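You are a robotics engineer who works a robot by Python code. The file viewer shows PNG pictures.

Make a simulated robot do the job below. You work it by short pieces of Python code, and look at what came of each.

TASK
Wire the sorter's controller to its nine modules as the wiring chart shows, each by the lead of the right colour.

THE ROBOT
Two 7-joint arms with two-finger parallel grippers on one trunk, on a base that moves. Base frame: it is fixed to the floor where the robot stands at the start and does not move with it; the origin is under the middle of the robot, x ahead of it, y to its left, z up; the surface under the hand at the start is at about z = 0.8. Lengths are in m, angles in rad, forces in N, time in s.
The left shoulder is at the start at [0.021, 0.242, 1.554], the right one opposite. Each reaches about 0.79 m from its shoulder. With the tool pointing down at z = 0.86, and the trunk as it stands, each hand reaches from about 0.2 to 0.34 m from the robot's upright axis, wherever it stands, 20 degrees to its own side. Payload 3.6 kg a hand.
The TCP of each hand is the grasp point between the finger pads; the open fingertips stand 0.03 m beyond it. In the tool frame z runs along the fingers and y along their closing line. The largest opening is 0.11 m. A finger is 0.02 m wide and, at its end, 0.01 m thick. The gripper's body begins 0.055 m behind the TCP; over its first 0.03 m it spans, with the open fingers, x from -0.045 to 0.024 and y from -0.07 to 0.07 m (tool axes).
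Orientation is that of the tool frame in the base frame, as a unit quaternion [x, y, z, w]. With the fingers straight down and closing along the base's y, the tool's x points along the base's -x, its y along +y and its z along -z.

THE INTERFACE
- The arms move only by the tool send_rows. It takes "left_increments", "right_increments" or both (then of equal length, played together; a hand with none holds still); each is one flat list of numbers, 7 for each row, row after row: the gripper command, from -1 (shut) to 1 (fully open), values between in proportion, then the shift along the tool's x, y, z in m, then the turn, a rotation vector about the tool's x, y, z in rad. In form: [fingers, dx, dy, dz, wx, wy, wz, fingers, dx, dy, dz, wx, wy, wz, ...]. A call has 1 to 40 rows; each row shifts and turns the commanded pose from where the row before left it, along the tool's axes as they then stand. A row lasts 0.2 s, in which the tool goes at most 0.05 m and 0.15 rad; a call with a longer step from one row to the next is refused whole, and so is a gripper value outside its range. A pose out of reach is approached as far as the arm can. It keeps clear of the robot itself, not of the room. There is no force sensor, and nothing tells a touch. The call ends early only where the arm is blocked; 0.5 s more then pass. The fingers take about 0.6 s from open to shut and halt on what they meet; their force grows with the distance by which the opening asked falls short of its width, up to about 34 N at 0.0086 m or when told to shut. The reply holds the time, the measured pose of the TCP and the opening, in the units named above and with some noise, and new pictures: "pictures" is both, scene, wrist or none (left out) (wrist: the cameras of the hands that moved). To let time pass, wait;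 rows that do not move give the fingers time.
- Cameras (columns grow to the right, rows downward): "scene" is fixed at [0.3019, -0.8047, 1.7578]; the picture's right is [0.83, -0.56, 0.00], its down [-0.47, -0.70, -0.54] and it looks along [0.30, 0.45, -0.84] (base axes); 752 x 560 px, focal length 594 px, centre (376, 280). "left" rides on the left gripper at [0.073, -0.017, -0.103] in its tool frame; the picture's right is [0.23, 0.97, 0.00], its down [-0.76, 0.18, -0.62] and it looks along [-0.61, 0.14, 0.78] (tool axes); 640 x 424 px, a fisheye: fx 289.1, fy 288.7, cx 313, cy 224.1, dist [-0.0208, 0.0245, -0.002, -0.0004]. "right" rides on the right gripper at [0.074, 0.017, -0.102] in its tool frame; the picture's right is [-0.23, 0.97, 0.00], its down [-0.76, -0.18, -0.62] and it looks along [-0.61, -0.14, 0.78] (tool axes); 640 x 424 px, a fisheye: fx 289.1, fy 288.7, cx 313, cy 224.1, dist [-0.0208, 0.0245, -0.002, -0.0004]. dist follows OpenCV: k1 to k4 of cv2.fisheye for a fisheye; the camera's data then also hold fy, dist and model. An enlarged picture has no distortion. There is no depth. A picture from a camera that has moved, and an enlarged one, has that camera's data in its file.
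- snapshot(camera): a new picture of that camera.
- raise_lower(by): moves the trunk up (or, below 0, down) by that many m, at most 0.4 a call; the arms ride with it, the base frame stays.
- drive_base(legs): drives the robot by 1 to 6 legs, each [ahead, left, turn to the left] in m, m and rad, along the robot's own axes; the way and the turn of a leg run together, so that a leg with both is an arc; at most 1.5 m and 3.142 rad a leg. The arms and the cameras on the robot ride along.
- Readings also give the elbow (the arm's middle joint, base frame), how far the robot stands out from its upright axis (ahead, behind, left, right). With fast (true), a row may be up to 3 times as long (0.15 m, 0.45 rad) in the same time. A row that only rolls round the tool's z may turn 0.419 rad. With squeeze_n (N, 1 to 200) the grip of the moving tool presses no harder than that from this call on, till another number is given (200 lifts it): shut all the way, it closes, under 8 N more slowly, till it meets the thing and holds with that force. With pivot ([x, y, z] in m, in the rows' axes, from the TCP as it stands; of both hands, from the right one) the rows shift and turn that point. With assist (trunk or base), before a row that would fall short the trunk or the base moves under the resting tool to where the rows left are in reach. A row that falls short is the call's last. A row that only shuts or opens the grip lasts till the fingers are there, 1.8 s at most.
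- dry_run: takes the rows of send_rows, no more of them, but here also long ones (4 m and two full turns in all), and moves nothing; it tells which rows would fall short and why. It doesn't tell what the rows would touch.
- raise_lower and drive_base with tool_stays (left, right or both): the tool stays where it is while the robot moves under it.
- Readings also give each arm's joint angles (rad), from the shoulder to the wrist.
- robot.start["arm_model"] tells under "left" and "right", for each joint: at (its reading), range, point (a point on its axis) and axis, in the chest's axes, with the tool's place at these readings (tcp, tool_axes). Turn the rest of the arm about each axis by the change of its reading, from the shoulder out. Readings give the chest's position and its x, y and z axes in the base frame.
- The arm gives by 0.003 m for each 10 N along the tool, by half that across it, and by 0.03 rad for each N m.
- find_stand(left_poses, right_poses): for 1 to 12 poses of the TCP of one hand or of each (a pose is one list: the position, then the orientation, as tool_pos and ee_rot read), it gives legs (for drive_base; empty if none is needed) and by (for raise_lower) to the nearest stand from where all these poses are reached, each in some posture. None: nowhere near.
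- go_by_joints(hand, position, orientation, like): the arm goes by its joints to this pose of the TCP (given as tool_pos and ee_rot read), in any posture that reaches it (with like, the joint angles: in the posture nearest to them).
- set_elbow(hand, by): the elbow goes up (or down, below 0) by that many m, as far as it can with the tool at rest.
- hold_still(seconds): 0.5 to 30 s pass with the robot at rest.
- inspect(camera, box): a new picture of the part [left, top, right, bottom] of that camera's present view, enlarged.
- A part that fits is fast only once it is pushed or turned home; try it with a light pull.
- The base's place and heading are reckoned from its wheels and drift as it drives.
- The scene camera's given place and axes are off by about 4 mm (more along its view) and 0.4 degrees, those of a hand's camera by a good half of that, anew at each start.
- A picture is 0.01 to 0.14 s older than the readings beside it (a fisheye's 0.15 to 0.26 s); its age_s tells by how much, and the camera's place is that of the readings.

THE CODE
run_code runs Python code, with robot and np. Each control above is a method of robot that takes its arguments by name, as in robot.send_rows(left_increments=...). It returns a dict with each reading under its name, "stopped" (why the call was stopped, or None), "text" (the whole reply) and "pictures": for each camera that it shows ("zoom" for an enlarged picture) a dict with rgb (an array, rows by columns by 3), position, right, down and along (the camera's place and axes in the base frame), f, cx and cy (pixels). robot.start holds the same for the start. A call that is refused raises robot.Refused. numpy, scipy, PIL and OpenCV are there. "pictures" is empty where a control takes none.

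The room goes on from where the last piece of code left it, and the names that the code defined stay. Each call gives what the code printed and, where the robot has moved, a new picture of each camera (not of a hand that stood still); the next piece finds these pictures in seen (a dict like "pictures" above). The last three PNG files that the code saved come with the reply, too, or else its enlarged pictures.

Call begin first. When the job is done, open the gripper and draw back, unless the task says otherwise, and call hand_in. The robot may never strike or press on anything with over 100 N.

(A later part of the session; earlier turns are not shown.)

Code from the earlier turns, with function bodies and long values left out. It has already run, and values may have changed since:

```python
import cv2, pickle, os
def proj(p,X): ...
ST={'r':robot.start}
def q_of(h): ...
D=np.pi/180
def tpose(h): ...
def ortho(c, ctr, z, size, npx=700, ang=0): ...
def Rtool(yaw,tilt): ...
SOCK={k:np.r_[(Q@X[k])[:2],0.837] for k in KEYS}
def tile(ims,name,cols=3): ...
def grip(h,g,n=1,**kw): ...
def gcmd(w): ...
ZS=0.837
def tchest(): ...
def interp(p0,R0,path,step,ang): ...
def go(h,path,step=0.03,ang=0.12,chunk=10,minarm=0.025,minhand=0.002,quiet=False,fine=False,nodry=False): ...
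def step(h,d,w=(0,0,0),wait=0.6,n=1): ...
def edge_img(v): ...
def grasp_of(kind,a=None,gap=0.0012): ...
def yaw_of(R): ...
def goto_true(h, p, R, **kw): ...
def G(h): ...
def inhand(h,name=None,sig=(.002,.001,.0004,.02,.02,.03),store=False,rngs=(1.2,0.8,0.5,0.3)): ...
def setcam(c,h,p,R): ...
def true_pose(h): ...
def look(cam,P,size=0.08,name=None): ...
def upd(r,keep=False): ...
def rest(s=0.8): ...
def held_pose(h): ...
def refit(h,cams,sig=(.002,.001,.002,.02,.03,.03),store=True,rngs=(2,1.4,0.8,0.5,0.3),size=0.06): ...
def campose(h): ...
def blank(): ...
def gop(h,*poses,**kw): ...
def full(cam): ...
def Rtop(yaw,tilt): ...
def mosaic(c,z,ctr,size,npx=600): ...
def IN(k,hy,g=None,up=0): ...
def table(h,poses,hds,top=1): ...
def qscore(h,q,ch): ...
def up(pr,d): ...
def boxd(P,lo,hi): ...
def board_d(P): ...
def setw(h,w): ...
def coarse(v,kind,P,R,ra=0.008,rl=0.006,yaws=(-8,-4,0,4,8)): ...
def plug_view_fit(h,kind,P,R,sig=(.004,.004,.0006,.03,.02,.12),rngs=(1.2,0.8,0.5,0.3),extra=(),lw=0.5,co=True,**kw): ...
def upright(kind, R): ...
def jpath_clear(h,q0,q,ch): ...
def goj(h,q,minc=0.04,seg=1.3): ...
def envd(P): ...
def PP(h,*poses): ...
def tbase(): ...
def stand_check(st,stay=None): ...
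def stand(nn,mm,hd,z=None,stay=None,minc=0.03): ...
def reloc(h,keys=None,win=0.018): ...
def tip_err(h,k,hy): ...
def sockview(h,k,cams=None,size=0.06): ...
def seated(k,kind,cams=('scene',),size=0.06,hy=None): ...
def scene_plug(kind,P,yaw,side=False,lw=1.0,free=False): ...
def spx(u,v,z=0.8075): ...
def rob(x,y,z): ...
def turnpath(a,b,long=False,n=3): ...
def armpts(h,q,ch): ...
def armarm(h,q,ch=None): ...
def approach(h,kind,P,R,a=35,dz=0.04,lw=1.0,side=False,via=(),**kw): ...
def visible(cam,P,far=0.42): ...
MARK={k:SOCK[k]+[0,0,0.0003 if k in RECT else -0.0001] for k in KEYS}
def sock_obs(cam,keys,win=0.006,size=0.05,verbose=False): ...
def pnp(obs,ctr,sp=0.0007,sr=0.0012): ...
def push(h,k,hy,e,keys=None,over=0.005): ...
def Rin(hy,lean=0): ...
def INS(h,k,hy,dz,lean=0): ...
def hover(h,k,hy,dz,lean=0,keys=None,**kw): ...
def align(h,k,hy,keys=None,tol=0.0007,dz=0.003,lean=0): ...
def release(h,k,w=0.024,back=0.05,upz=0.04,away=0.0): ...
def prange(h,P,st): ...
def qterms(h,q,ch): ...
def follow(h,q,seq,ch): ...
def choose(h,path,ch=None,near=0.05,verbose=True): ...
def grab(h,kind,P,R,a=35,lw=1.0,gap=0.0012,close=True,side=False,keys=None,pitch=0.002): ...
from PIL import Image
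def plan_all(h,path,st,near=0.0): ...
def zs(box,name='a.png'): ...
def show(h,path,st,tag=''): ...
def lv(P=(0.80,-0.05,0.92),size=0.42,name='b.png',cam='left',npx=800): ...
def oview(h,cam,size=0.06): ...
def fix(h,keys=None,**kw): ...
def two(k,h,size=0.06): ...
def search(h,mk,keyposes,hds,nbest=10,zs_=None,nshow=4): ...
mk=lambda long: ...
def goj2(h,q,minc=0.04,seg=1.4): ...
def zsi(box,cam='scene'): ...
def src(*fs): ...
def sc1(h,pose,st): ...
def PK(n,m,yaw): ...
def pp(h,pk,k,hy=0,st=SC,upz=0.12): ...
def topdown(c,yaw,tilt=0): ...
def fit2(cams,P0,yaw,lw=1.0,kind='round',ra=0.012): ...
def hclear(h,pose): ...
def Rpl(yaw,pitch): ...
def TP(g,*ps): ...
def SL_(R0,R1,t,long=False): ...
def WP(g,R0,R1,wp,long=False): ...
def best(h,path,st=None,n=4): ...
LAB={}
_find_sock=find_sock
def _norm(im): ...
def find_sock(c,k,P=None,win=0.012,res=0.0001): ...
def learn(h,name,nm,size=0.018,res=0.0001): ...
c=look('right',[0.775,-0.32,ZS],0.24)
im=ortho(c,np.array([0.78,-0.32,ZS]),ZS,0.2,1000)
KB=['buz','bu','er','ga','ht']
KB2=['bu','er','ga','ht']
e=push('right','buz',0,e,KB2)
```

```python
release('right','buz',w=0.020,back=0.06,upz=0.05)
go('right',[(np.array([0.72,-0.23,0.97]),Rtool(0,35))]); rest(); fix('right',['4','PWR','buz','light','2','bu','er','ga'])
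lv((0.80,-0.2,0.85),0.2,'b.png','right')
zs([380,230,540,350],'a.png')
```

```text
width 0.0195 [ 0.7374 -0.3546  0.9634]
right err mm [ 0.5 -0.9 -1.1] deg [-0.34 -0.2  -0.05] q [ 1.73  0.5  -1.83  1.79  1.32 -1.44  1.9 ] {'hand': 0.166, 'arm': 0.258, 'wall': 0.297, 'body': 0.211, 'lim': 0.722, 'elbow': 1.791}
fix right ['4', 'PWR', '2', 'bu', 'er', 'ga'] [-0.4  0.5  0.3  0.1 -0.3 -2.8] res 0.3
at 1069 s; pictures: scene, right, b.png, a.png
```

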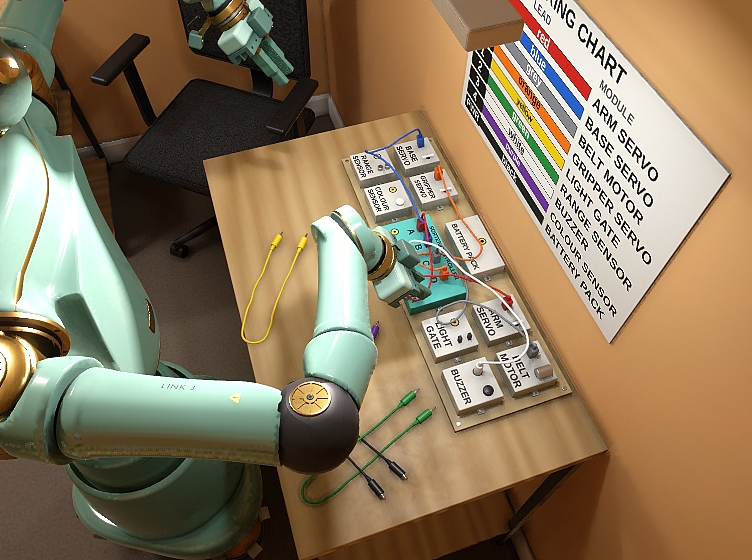

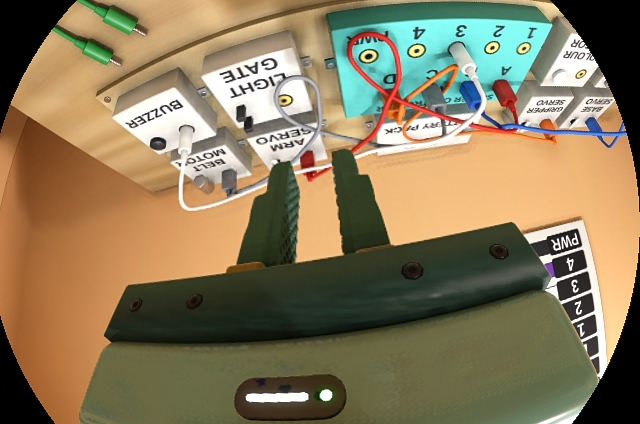

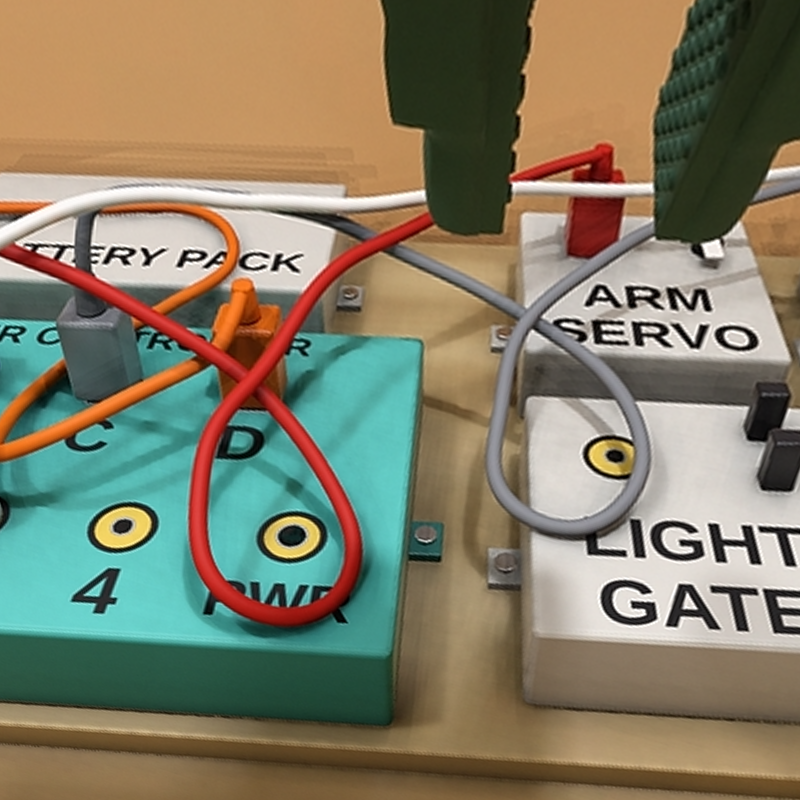

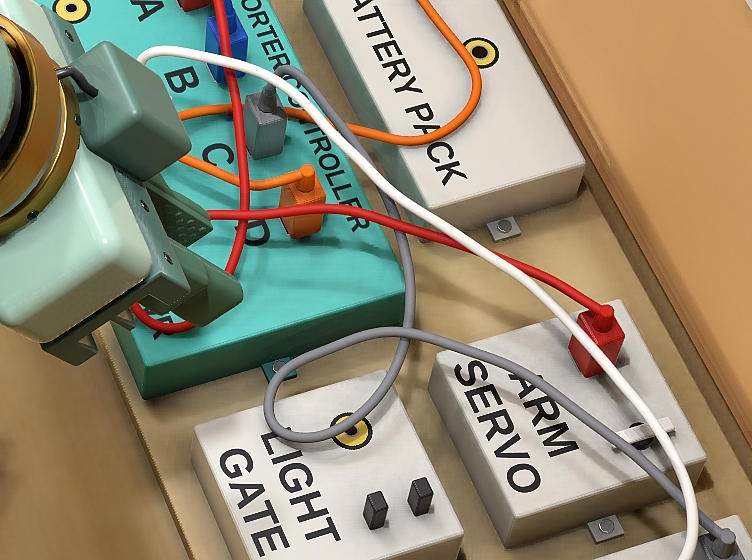

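```python
def cmask(rgb,col):
    f=cv2.GaussianBlur(rgb,(0,0),1).astype(float); R_,G_,B_=f[...,0],f[...,1],f[...,2]
    if col=='red': return (R_>70)&(G_<0.36*R_)&(B_<0.4*R_)&(B_>0.55*G_)
    if col=='grey': return (B_>R_*1.0)&(G_<B_*1.0)&(R_>0.75*B_)&(B_>55)&(B_<205)
    if col=='blue': return (B_>80)&(R_<0.55*B_)&(G_<0.72*B_)
    if col=='orange': return (R_>130)&(G_<0.62*R_)&(G_>0.3*R_)&(B_<0.22*R_)
    if col=='purple': return (B_>60)&(G_<0.62*B_)&(R_>0.55*B_)&(R_<1.0*B_)
    if col=='green': return (G_>60)&(R_<0.6*G_)&(B_<0.6*G_)
    if col=='yellow': return (R_>150)&(G_>0.7*R_)&(B_<0.3*R_)
    if col=='black': return f.max(-1)<75
def carve(vs,col,lo,hi,res=0.0015,need=None):
    gs=[np.arange(a,b,res) for a,b in zip(lo,hi)]; X=np.stack(np.meshgrid(*gs,indexing='ij'),-1).reshape(-1,3); cnt=np.zeros(len(X),int)
    for v in vs:
        m=cv2.dilate(cmask(v['rgb'],col).astype(np.uint8),np.ones((3,3))); u=proj(v,X).astype(int); ok=(u[:,0]>=0)&(u[:,1]>=0)&(u[:,0]<m.shape[1])&(u[:,1]<m.shape[0])
        cnt[ok]+=m[u[ok,1],u[ok,0]]
    return X[cnt>=(need or len(vs))]
def plot3(clouds,name='a.png',socks=('3','4','PWR','light','C','D')):
    import PIL.ImageDraw as ID
    X=np.vstack([c for c,_ in clouds]); lo=X.min(0)-0.02; hi=X.max(0)+0.02; s=900/max(hi[0]-lo[0],hi[1]-lo[1])
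    im=Image.new('RGB',(1000,1000),'white'); d=ID.Draw(im); px=lambda p:(50+(hi[1]-p[1])*s,50+(hi[0]-p[0])*s)
    for n_ in np.arange(np.ceil(lo[0]*50)/50,hi[0],0.02): d.line([px([n_,lo[1]]),px([n_,hi[1]])],fill=(220,220,220)); d.text((5,px([n_,0])[1]-5),'%.2f'%n_,fill='black')
    for m_ in np.arange(np.ceil(lo[1]*50)/50,hi[1],0.02): d.line([px([lo[0],m_]),px([hi[0],m_])],fill=(220,220,220)); d.text((px([0,m_])[0]-12,30),'%.2f'%m_,fill='black')
    for c,colr in clouds:
        for p in c: u=px(p); d.ellipse([u[0]-2,u[1]-2,u[0]+2,u[1]+2],fill=colr)
        done=[]
        for p in c:
            if all(np.linalg.norm(p-q)>0.015 for q in done):
                near=c[np.linalg.norm(c-p,axis=1)<0.004]; done.append(p); u=px(near.mean(0)); d.text((u[0]+8,u[1]-4),'%d'%round((near[:,2].mean()-ZS)*1000),fill='black')
    for k in socks: u=px(SOCK[k]); r=0.0064*s; d.ellipse([u[0]-r,u[1]-r,u[0]+r,u[1]+r],outline='blue',width=2)
    im.save(name)
C0=np.array([0.80,-0.21,0.85]); KK=['4','PWR','2','light']
vs=[look('right',C0,0.22)]
go('right',[(np.array([0.73,-0.30,0.96]),Rtool(20,30))],quiet=True); rest(); fix('right',KK+['ga','ht']); vs.append(look('right',C0,0.22))
go('right',[(np.array([0.73,-0.13,0.97]),Rtool(-20,30))],quiet=True); rest(); fix('right',KK+['1']); vs.append(look('right',C0,0.22))
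Xr=carve(vs,'red',(0.73,-0.30,0.835),(0.88,-0.12,0.92)); Xg=carve(vs,'grey',(0.73,-0.32,0.81),(0.88,-0.18,0.92))
print(len(Xr),len(Xg)); plot3([(Xr,'red'),(Xg,'grey')])
```

```text
fix right ['2', 'ga', 'ht'] [-0.1  1.4 -0.4  0.1 -0.3 -1.9] res 0.14
fix right ['4', '2', 'light', '1'] [ 0.3  1.6  0.5  0.8 -0.  -0.9] res 0.03
2347 1237
at 1073 s; pictures: scene, right, a.png
```

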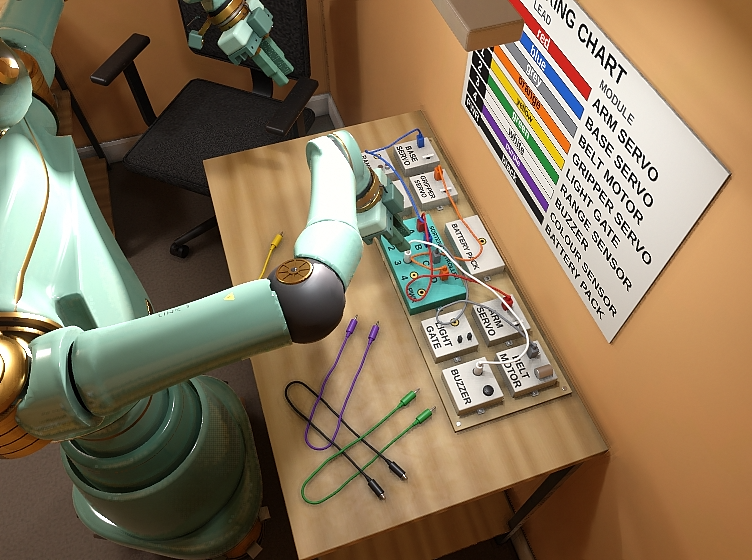

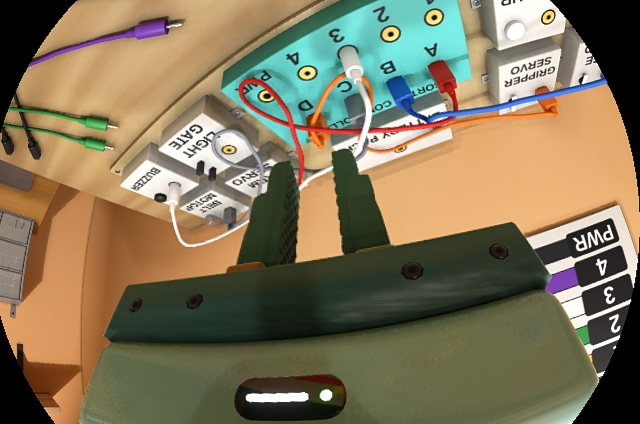

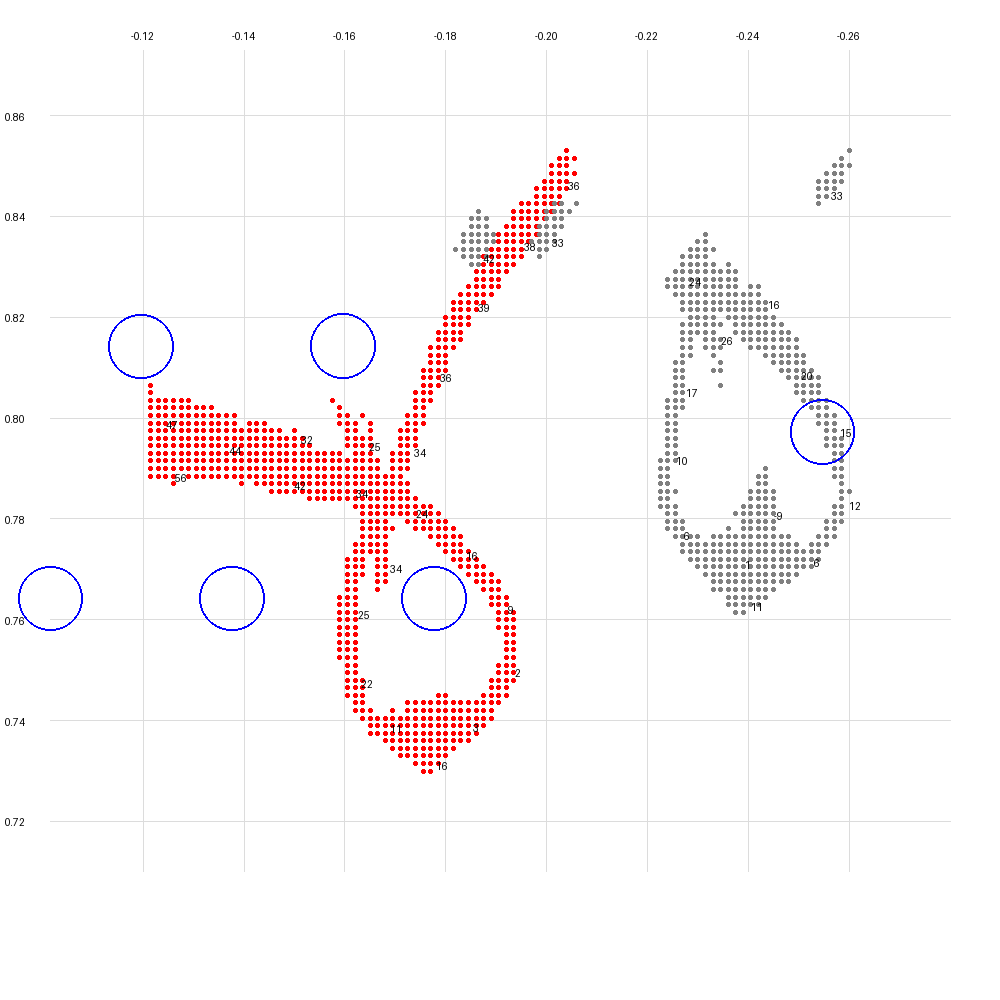

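```python
def tipp(n,m,dz,yaw=0,tilt=0):
    R=Rtool(yaw,tilt); low=0.03*np.cos(tilt*D)+0.01*abs(np.sin(tilt*D))
    return (np.array([n,m,ZS+dz+low])-0.03*np.r_[R[:2,2],0],R)
grip('right',gcmd(0.004),2)
path=[tipp(0.748,-0.243,0.06),tipp(0.748,-0.243,0.01),tipp(0.81,-0.246,0.002)]
print(follow('right',q_of('right'),interp(*tpose('right'),path,.04,.15),tchest()))
go('right',path[:2]); rest(); fix('right',['ga','ht','4','PWR','light','bu'])
goto_true('right',*tipp(0.752,-0.243,0.0015)); rest(); fix('right',['ga','ht','4','PWR','light','bu']); print(true_pose('right')[0],ST['r']['right_width'])
lv((0.78,-0.24,0.845),0.12,'b.png','right')
```

```text
((-1, 'fail', 0.89), array([ 1.465 , -0.1698, -1.2133,  0.0649,  1.6238, -1.6131,  0.7101]))
right err mm [-1.6  0.5  2. ] deg [ 0.24 -0.08 -0.37] q [ 1.52  0.25 -1.66  0.99  1.97 -1.62  1.24] {'hand': 0.074, 'arm': 0.168, 'wall': 0.162, 'body': 0.175, 'lim': 0.651, 'elbow': 0.993}
fix right ['ht', '4', 'PWR', 'bu'] [ 0.6  2.5  0.2  0.4  0.1 -2.1] res 0.09
right err mm [ 1.7  1.2 -0.9] deg [0.06 0.09 0.14] q [ 1.49  0.22 -1.65  0.93  1.95 -1.6   1.19] {'hand': 0.063, 'arm': 0.157, 'wall': 0.157, 'body': 0.171, 'lim': 0.626, 'elbow': 0.93}
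fix right ['ht', '4', 'PWR', 'bu'] [-0.1  1.9  0.4  0.3  0.2 -2.9] res 0.13
[ 0.7525 -0.2424  0.8676] 0.0031
at 1078 s; pictures: scene, right, b.png
```

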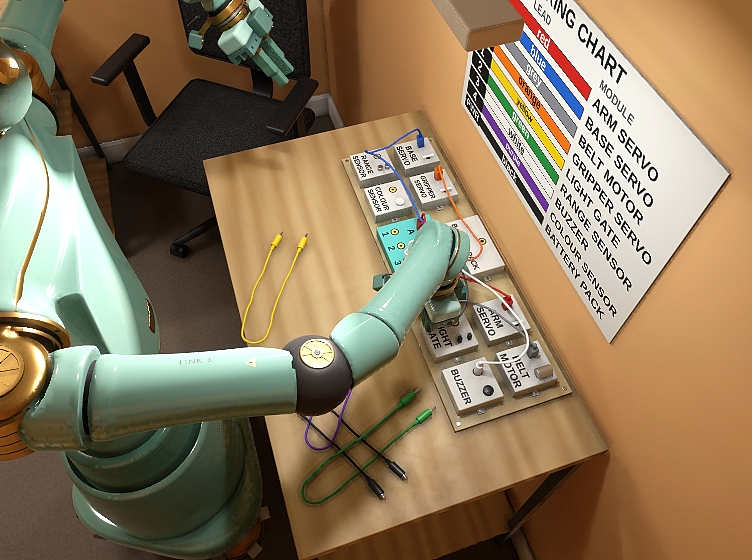

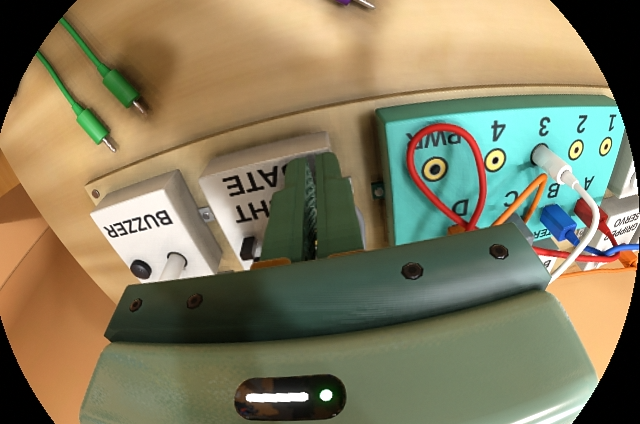

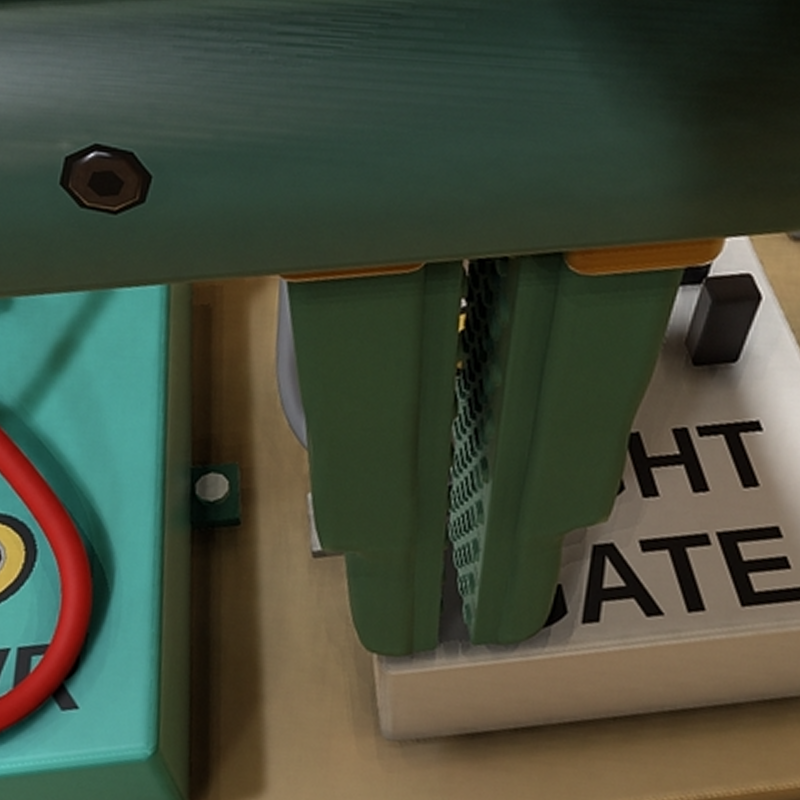

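```python
step('right',[0,0,0.03],n=2)
b=tbase(); stand(b[0],b[1],b[2],1.12,stay='both')
rest(); fix('right',['ga','ht','4','PWR','2','1'],win=0.008)
path=[tipp(0.752,-0.243,0.002),tipp(0.812,-0.246,0.002)]
print(follow('right',q_of('right'),interp(*tpose('right'),path,.04,.15),tchest()))
```

```text
{'left': (True, {'hand': 0.217, 'arm': 0.226, 'wall': 0.384, 'body': 0.277, 'lim': 0.391, 'elbow': 2.108, 'tip': 0.2}), 'right': (True, {'hand': 0.087, 'arm': 0.182, 'wall': 0.156, 'body': 0.172, 'lim': 0.627, 'elbow': 0.941, 'tip': -0.01})}
stand [ 0.148 -0.123 -0.427  1.12 ] {'left': ([1.83, 1.48, -1.19, 2.15, 2.16, -1.58, 0.67], {'hand': 0.215, 'arm': 0.225, 'wall': 0.383, 'body': 0.278, 'lim': 0.358, 'elbow': 2.155}), 'right': ([1.78, 0.36, -1.65, 1.26, 2.15, -1.79, 1.44], {'hand': 0.088, 'arm': 0.184, 'wall': 0.156, 'body': 0.194, 'lim': 0.715, 'elbow': 1.258})}
fix right ['ga', 'ht', '4', 'PWR', '2'] [ 0.1  1.2 -0.6  1.7 -0.2 -2.3] res 0.2
((1.1, 'elb', 0.67), array([ 1.6955,  0.1476, -1.6045,  0.7437,  2.0965, -1.7761,  1.1438]))
at 1083 s; pictures: scene, right, 3170_zoom.png, 3171_zoom.png, 3172_zoom.png
```

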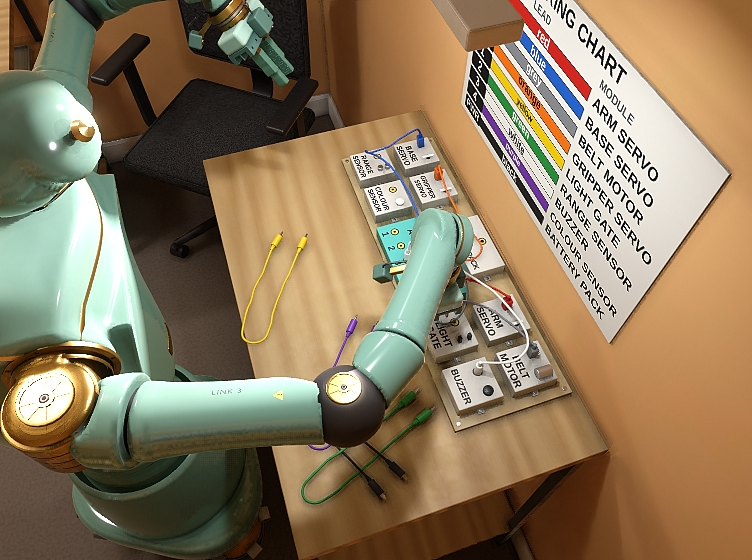

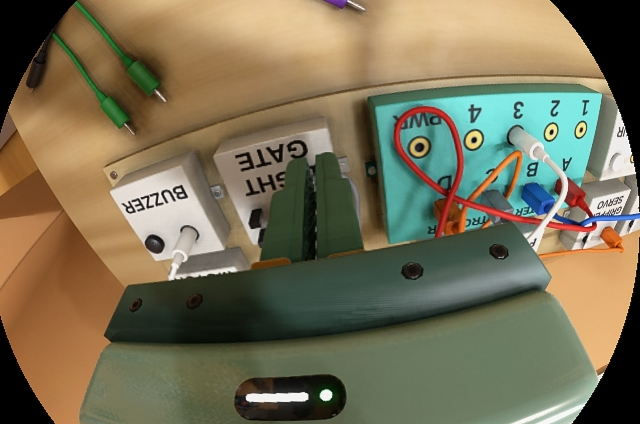

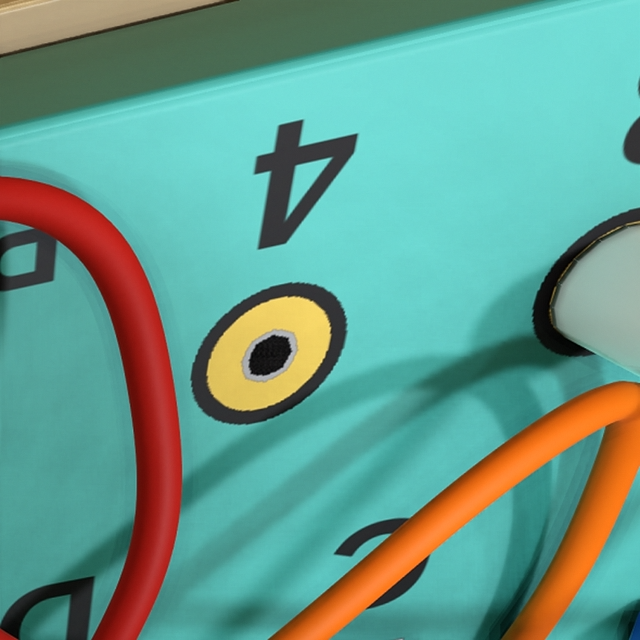

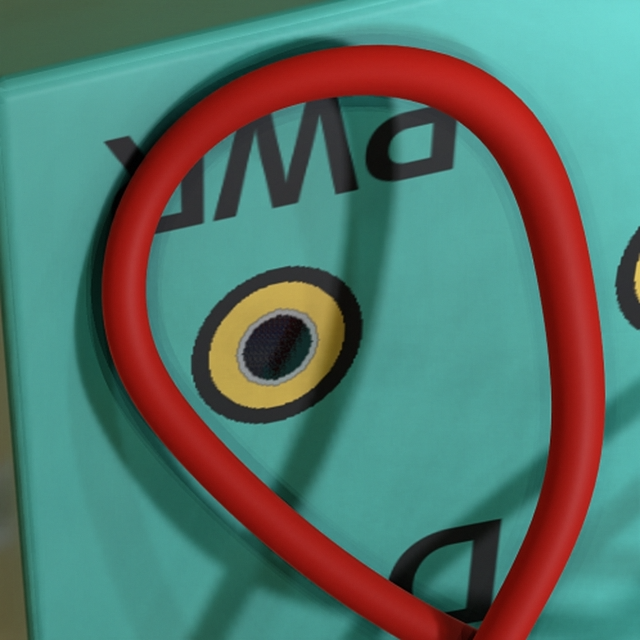

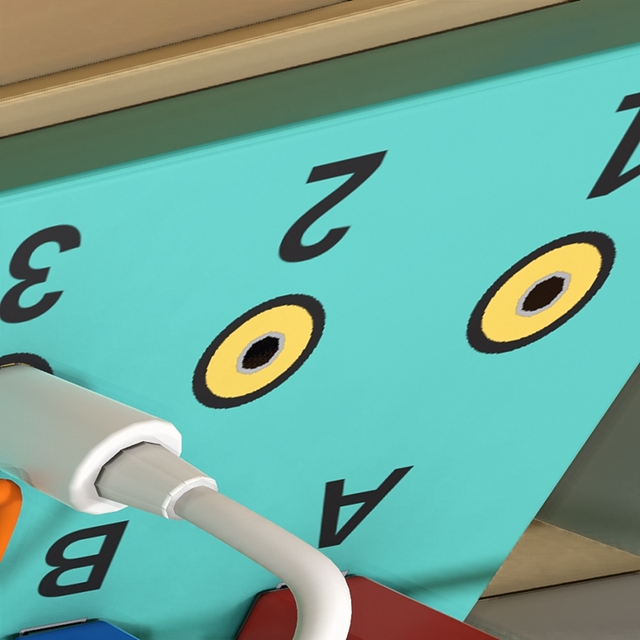

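```python
goto_true('right',*tipp(0.752,-0.243,0.002),quiet=True); rest(); fix('right',['ht','4','PWR']); print(true_pose('right')[0])
goto_true('right',*tipp(0.785,-0.244,0.0018),step=0.006,quiet=True); rest(); fix('right',['ga','ht','4','PWR']); print(true_pose('right')[0])
lv((0.80,-0.24,0.85),0.16,'a.png','scene')
goto_true('right',*tipp(0.815,-0.246,0.0018),step=0.006,quiet=True); rest(); fix('right',['ga','ht','4','PWR']); print(true_pose('right')[0])
step('right',[-0.025,0,0.003],n=3,wait=0)
go('right',[tipp(0.77,-0.245,0.05),(np.array([0.72,-0.23,0.97]),Rtool(0,35))],quiet=True); rest(); fix('right',KK+['ga','ht'])
lv((0.80,-0.22,0.85),0.2,'b.png','right')
zs([380,230,540,350],'c.png')
```

```text
fix right ['ht', '4', 'PWR'] [ 0.   1.3  0.9  1.7  0.  -2.1] res 0.06
[ 0.7525 -0.2432  0.8693]
fix right ['ga', 'ht', 'PWR'] [ 1.   2.  -0.   0.9 -0.2 -4.4] res 0.28
[ 0.7849 -0.2444  0.8682]
fix right ['ga', 'ht', 'PWR'] [ 1.3  1.3  0.3  0.5 -0.  -4.7] res 0.3
[ 0.8142 -0.2461  0.8683]
fix right ['4', 'PWR', '2', 'ga', 'ht'] [ 0.6  1.2 -0.5  1.8 -0.6 -1.9] res 0.17
at 1093 s; pictures: scene, right, a.png, b.png, c.png
```

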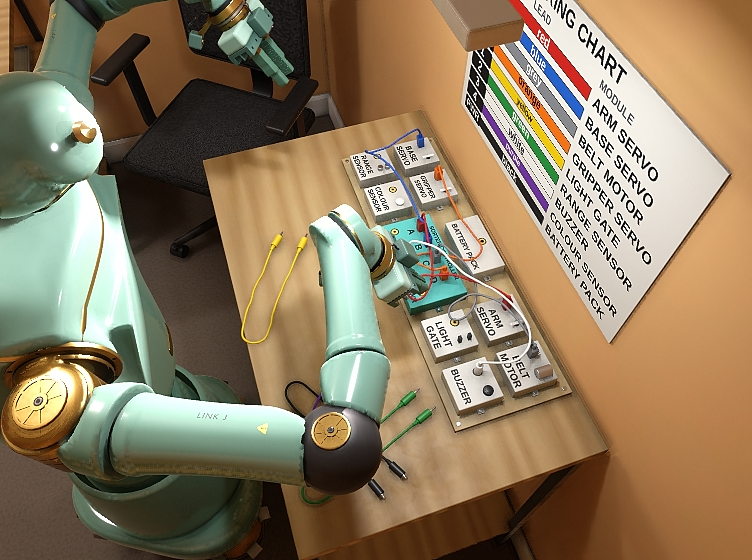

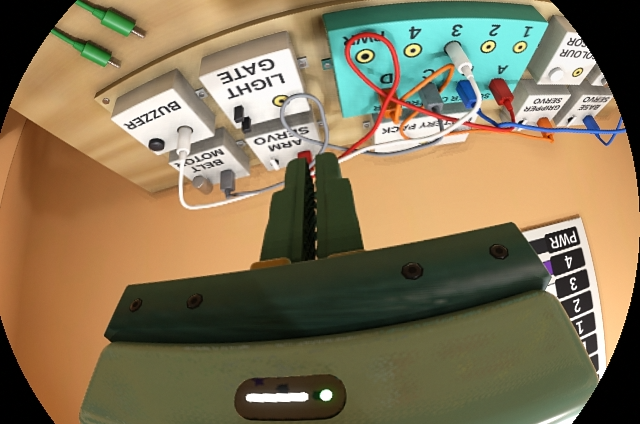

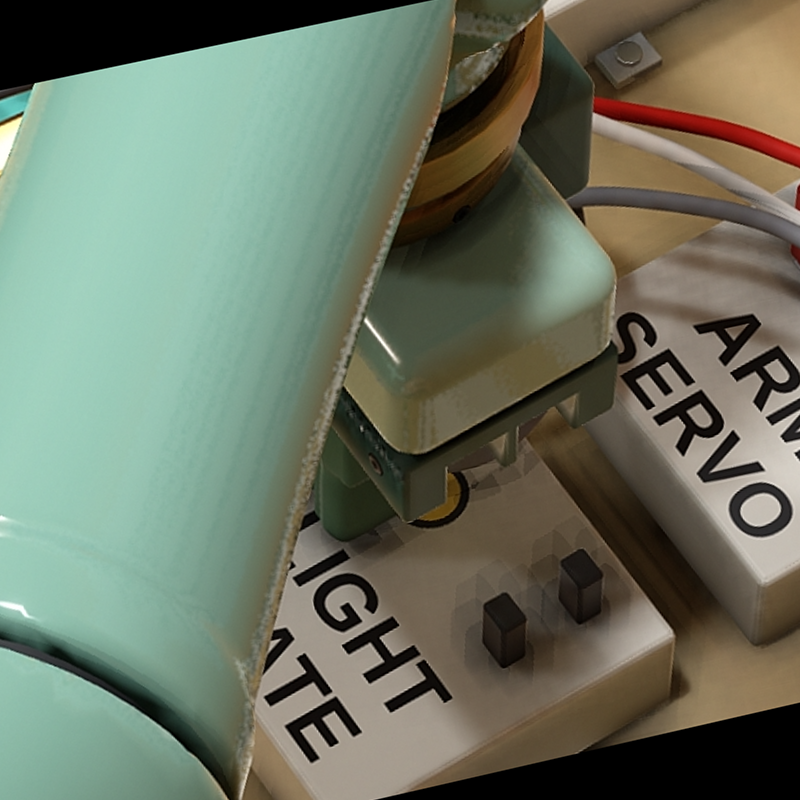

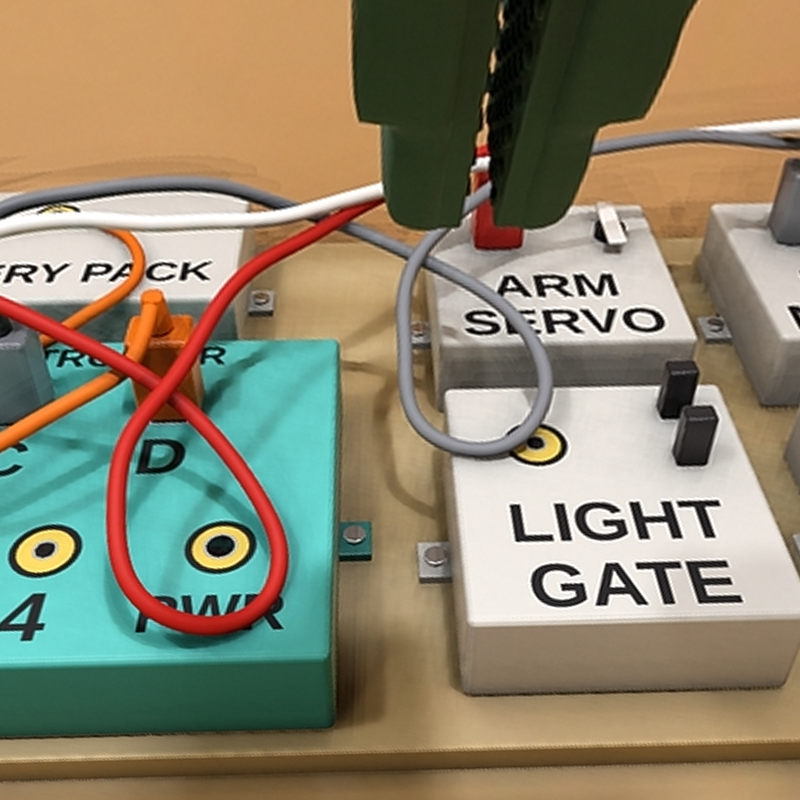

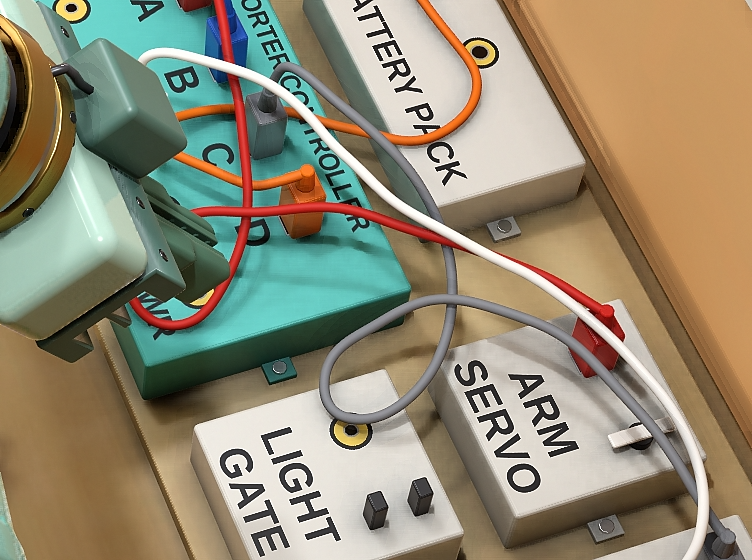

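```python
def gtrue(h,path,**kw):
    pr,Rr=tpose(h); pt,Rt=true_pose(h); go(h,[(pr+(p-pt),R@Rt.T@Rr) for p,R in path],**kw)
path=[tipp(0.772,-0.245,0.05),tipp(0.772,-0.245,0.002),tipp(0.815,-0.246,0.002),tipp(0.848,-0.248,0.002,0,12)]
print(follow('right',q_of('right'),interp(*tpose('right'),path,.04,.15),tchest()))
gtrue('right',[path[0],up(path[1],0.006)],quiet=True); rest(); fix('right',['ga','4','PWR'])
gtrue('right',path[1:],step=0.007,quiet=True); rest(1.0)
gtrue('right',[tipp(0.80,-0.246,0.004),tipp(0.77,-0.24,0.05),tipp(0.72,-0.178,0.05),tipp(0.72,-0.178,0.008)],step=0.02,quiet=True); rest(); fix('right',['ga','ht','4','2','1'])
path=[tipp(0.72,-0.178,0.002),tipp(0.78,-0.19,0.002),tipp(0.825,-0.198,0.002,0,5)]
print(follow('right',q_of('right'),interp(*tpose('right'),path,.04,.15),tchest()))
zs([380,230,540,350],'c.png')
```

```text
((1.02, 'elb', 0.73), array([ 1.7218,  0.1978, -1.6671,  0.8525,  1.9071, -1.5229,  1.1223]))
fix right ['ga'] [ 0.4  1.1 -0.1  0.1 -0.  -0. ] res 0.01
fix right ['ga', 'ht', '4', '2', '1'] [-0.4  2.6 -0.4  1.2 -0.2 -1.7] res 0.15
((0.93, 'elb', 0.8), array([ 1.7072,  0.0293, -1.628 ,  0.6697,  2.0228, -1.6784,  1.1523]))
at 1105 s; pictures: scene, right, c.png
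```

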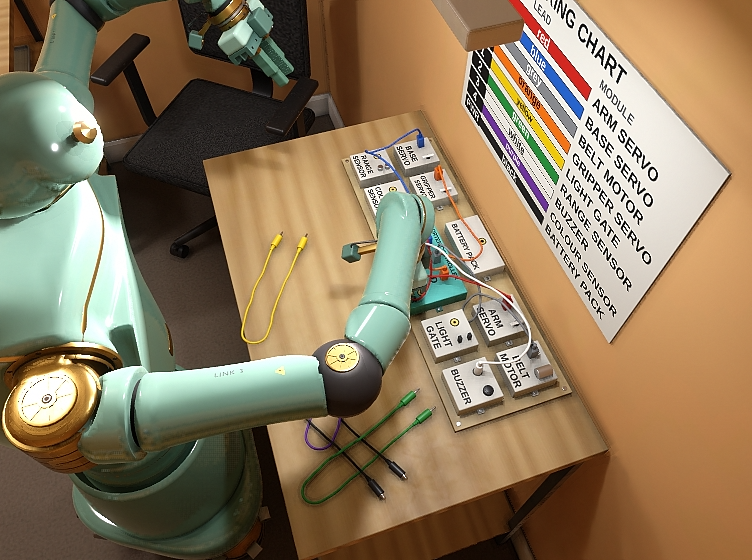

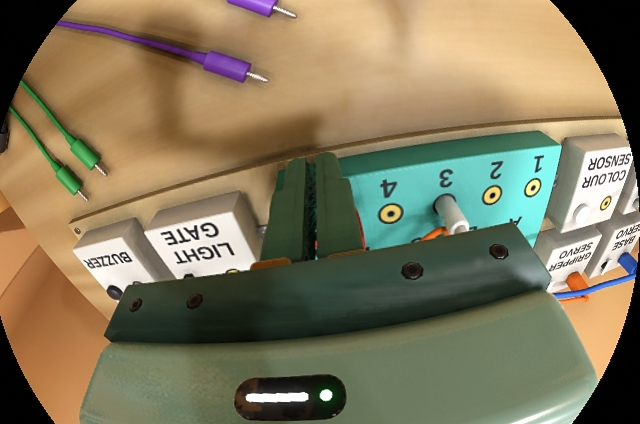

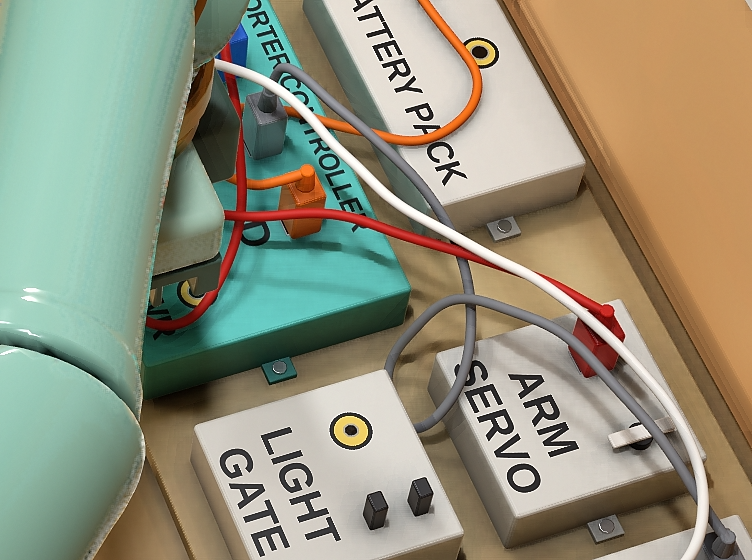

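```python
path=[tipp(0.72,-0.178,0.002),tipp(0.78,-0.19,0.002),tipp(0.825,-0.203,0.002,0,6)]
gtrue('right',path,step=0.007,quiet=True); rest(1.0)
gtrue('right',[tipp(0.76,-0.195,0.006),tipp(0.74,-0.19,0.06),(np.array([0.72,-0.23,0.97]),Rtool(0,35))],step=0.02,quiet=True); rest(); fix('right',KK+['ga','ht'])
lv((0.80,-0.19,0.85),0.2,'b.png','right')
zs([380,230,540,350],'c.png')
```

```text
fix right ['4', 'PWR', '2', 'light', 'ga', 'ht'] [-0.5 -0.4 -0.7  0.5 -1.1 -2.3] res 0.26
at 1114 s; pictures: scene, right, b.png, c.png
```

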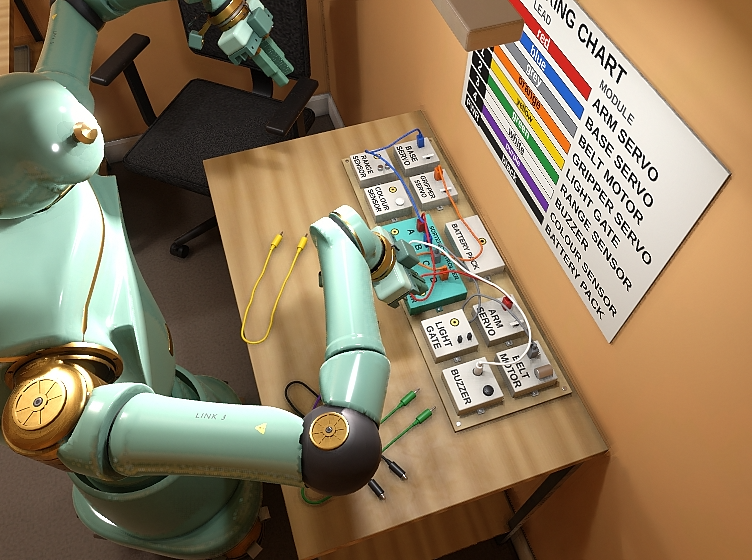

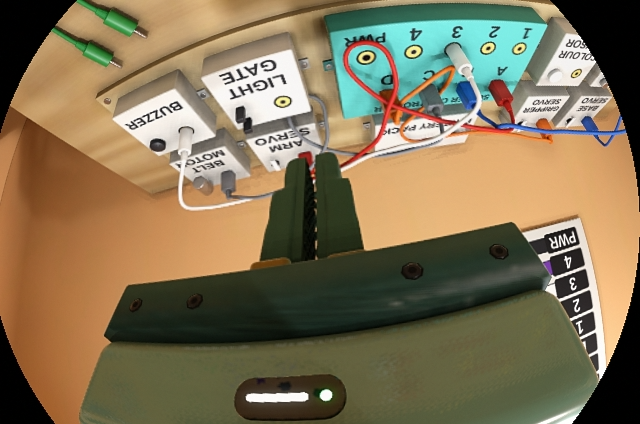

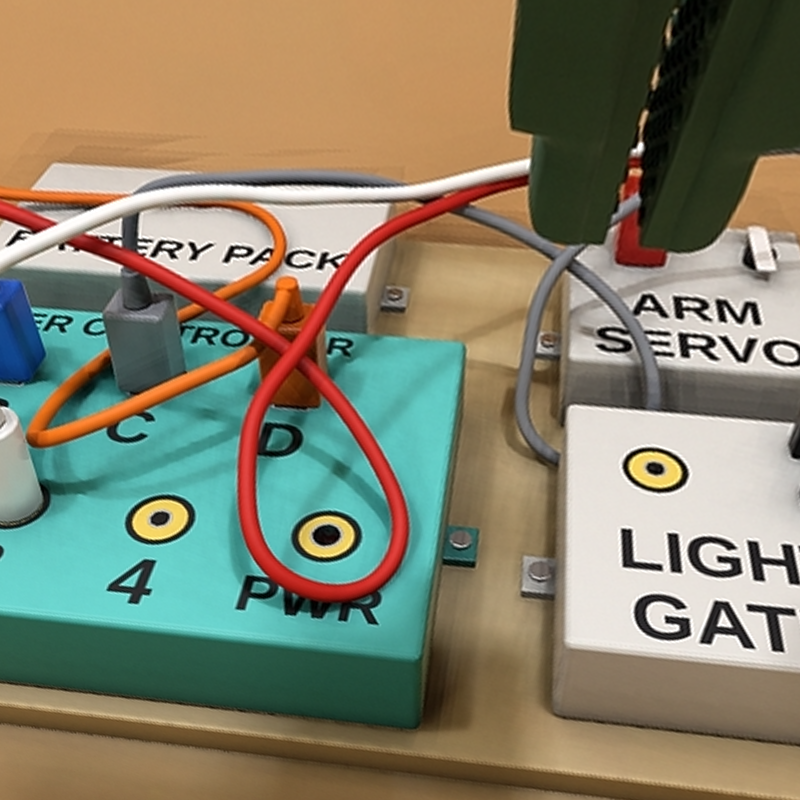

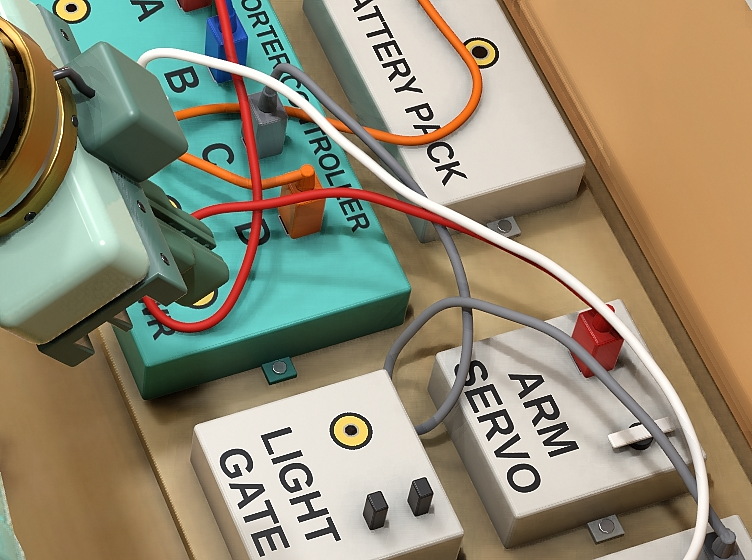

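```python
gtrue('right',[tipp(0.752,-0.137,0.06),tipp(0.752,-0.137,0.008)],quiet=True); rest(); fix('right',['ga','ht','2','1'])
gtrue('right',[tipp(0.752,-0.137,0.003),tipp(0.765,-0.203,0.003)],step=0.007,quiet=True); rest(1.0)
lv((0.77,-0.21,0.84),0.14,'a.png','right')
gtrue('right',[tipp(0.755,-0.145,0.004)],step=0.007,quiet=True)
gtrue('right',[tipp(0.745,-0.145,0.06),(np.array([0.72,-0.23,0.97]),Rtool(0,35))],step=0.02,quiet=True); rest(); fix('right',KK+['ga','ht'])
lv((0.80,-0.19,0.85),0.2,'b.png','right')
zs([380,230,540,350],'c.png')
```

```text
fix right ['ga', 'ht', '2', '1'] [ 0.6  1.7  0.6  0.6 -0.3 -2.7] res 0.11
fix right ['4', 'PWR', '2', 'light', 'ga', 'ht'] [ 0.1  1.9 -1.3  2.2 -1.3 -1.2] res 0.21
at 1126 s; pictures: scene, a.png, b.png, c.png
```

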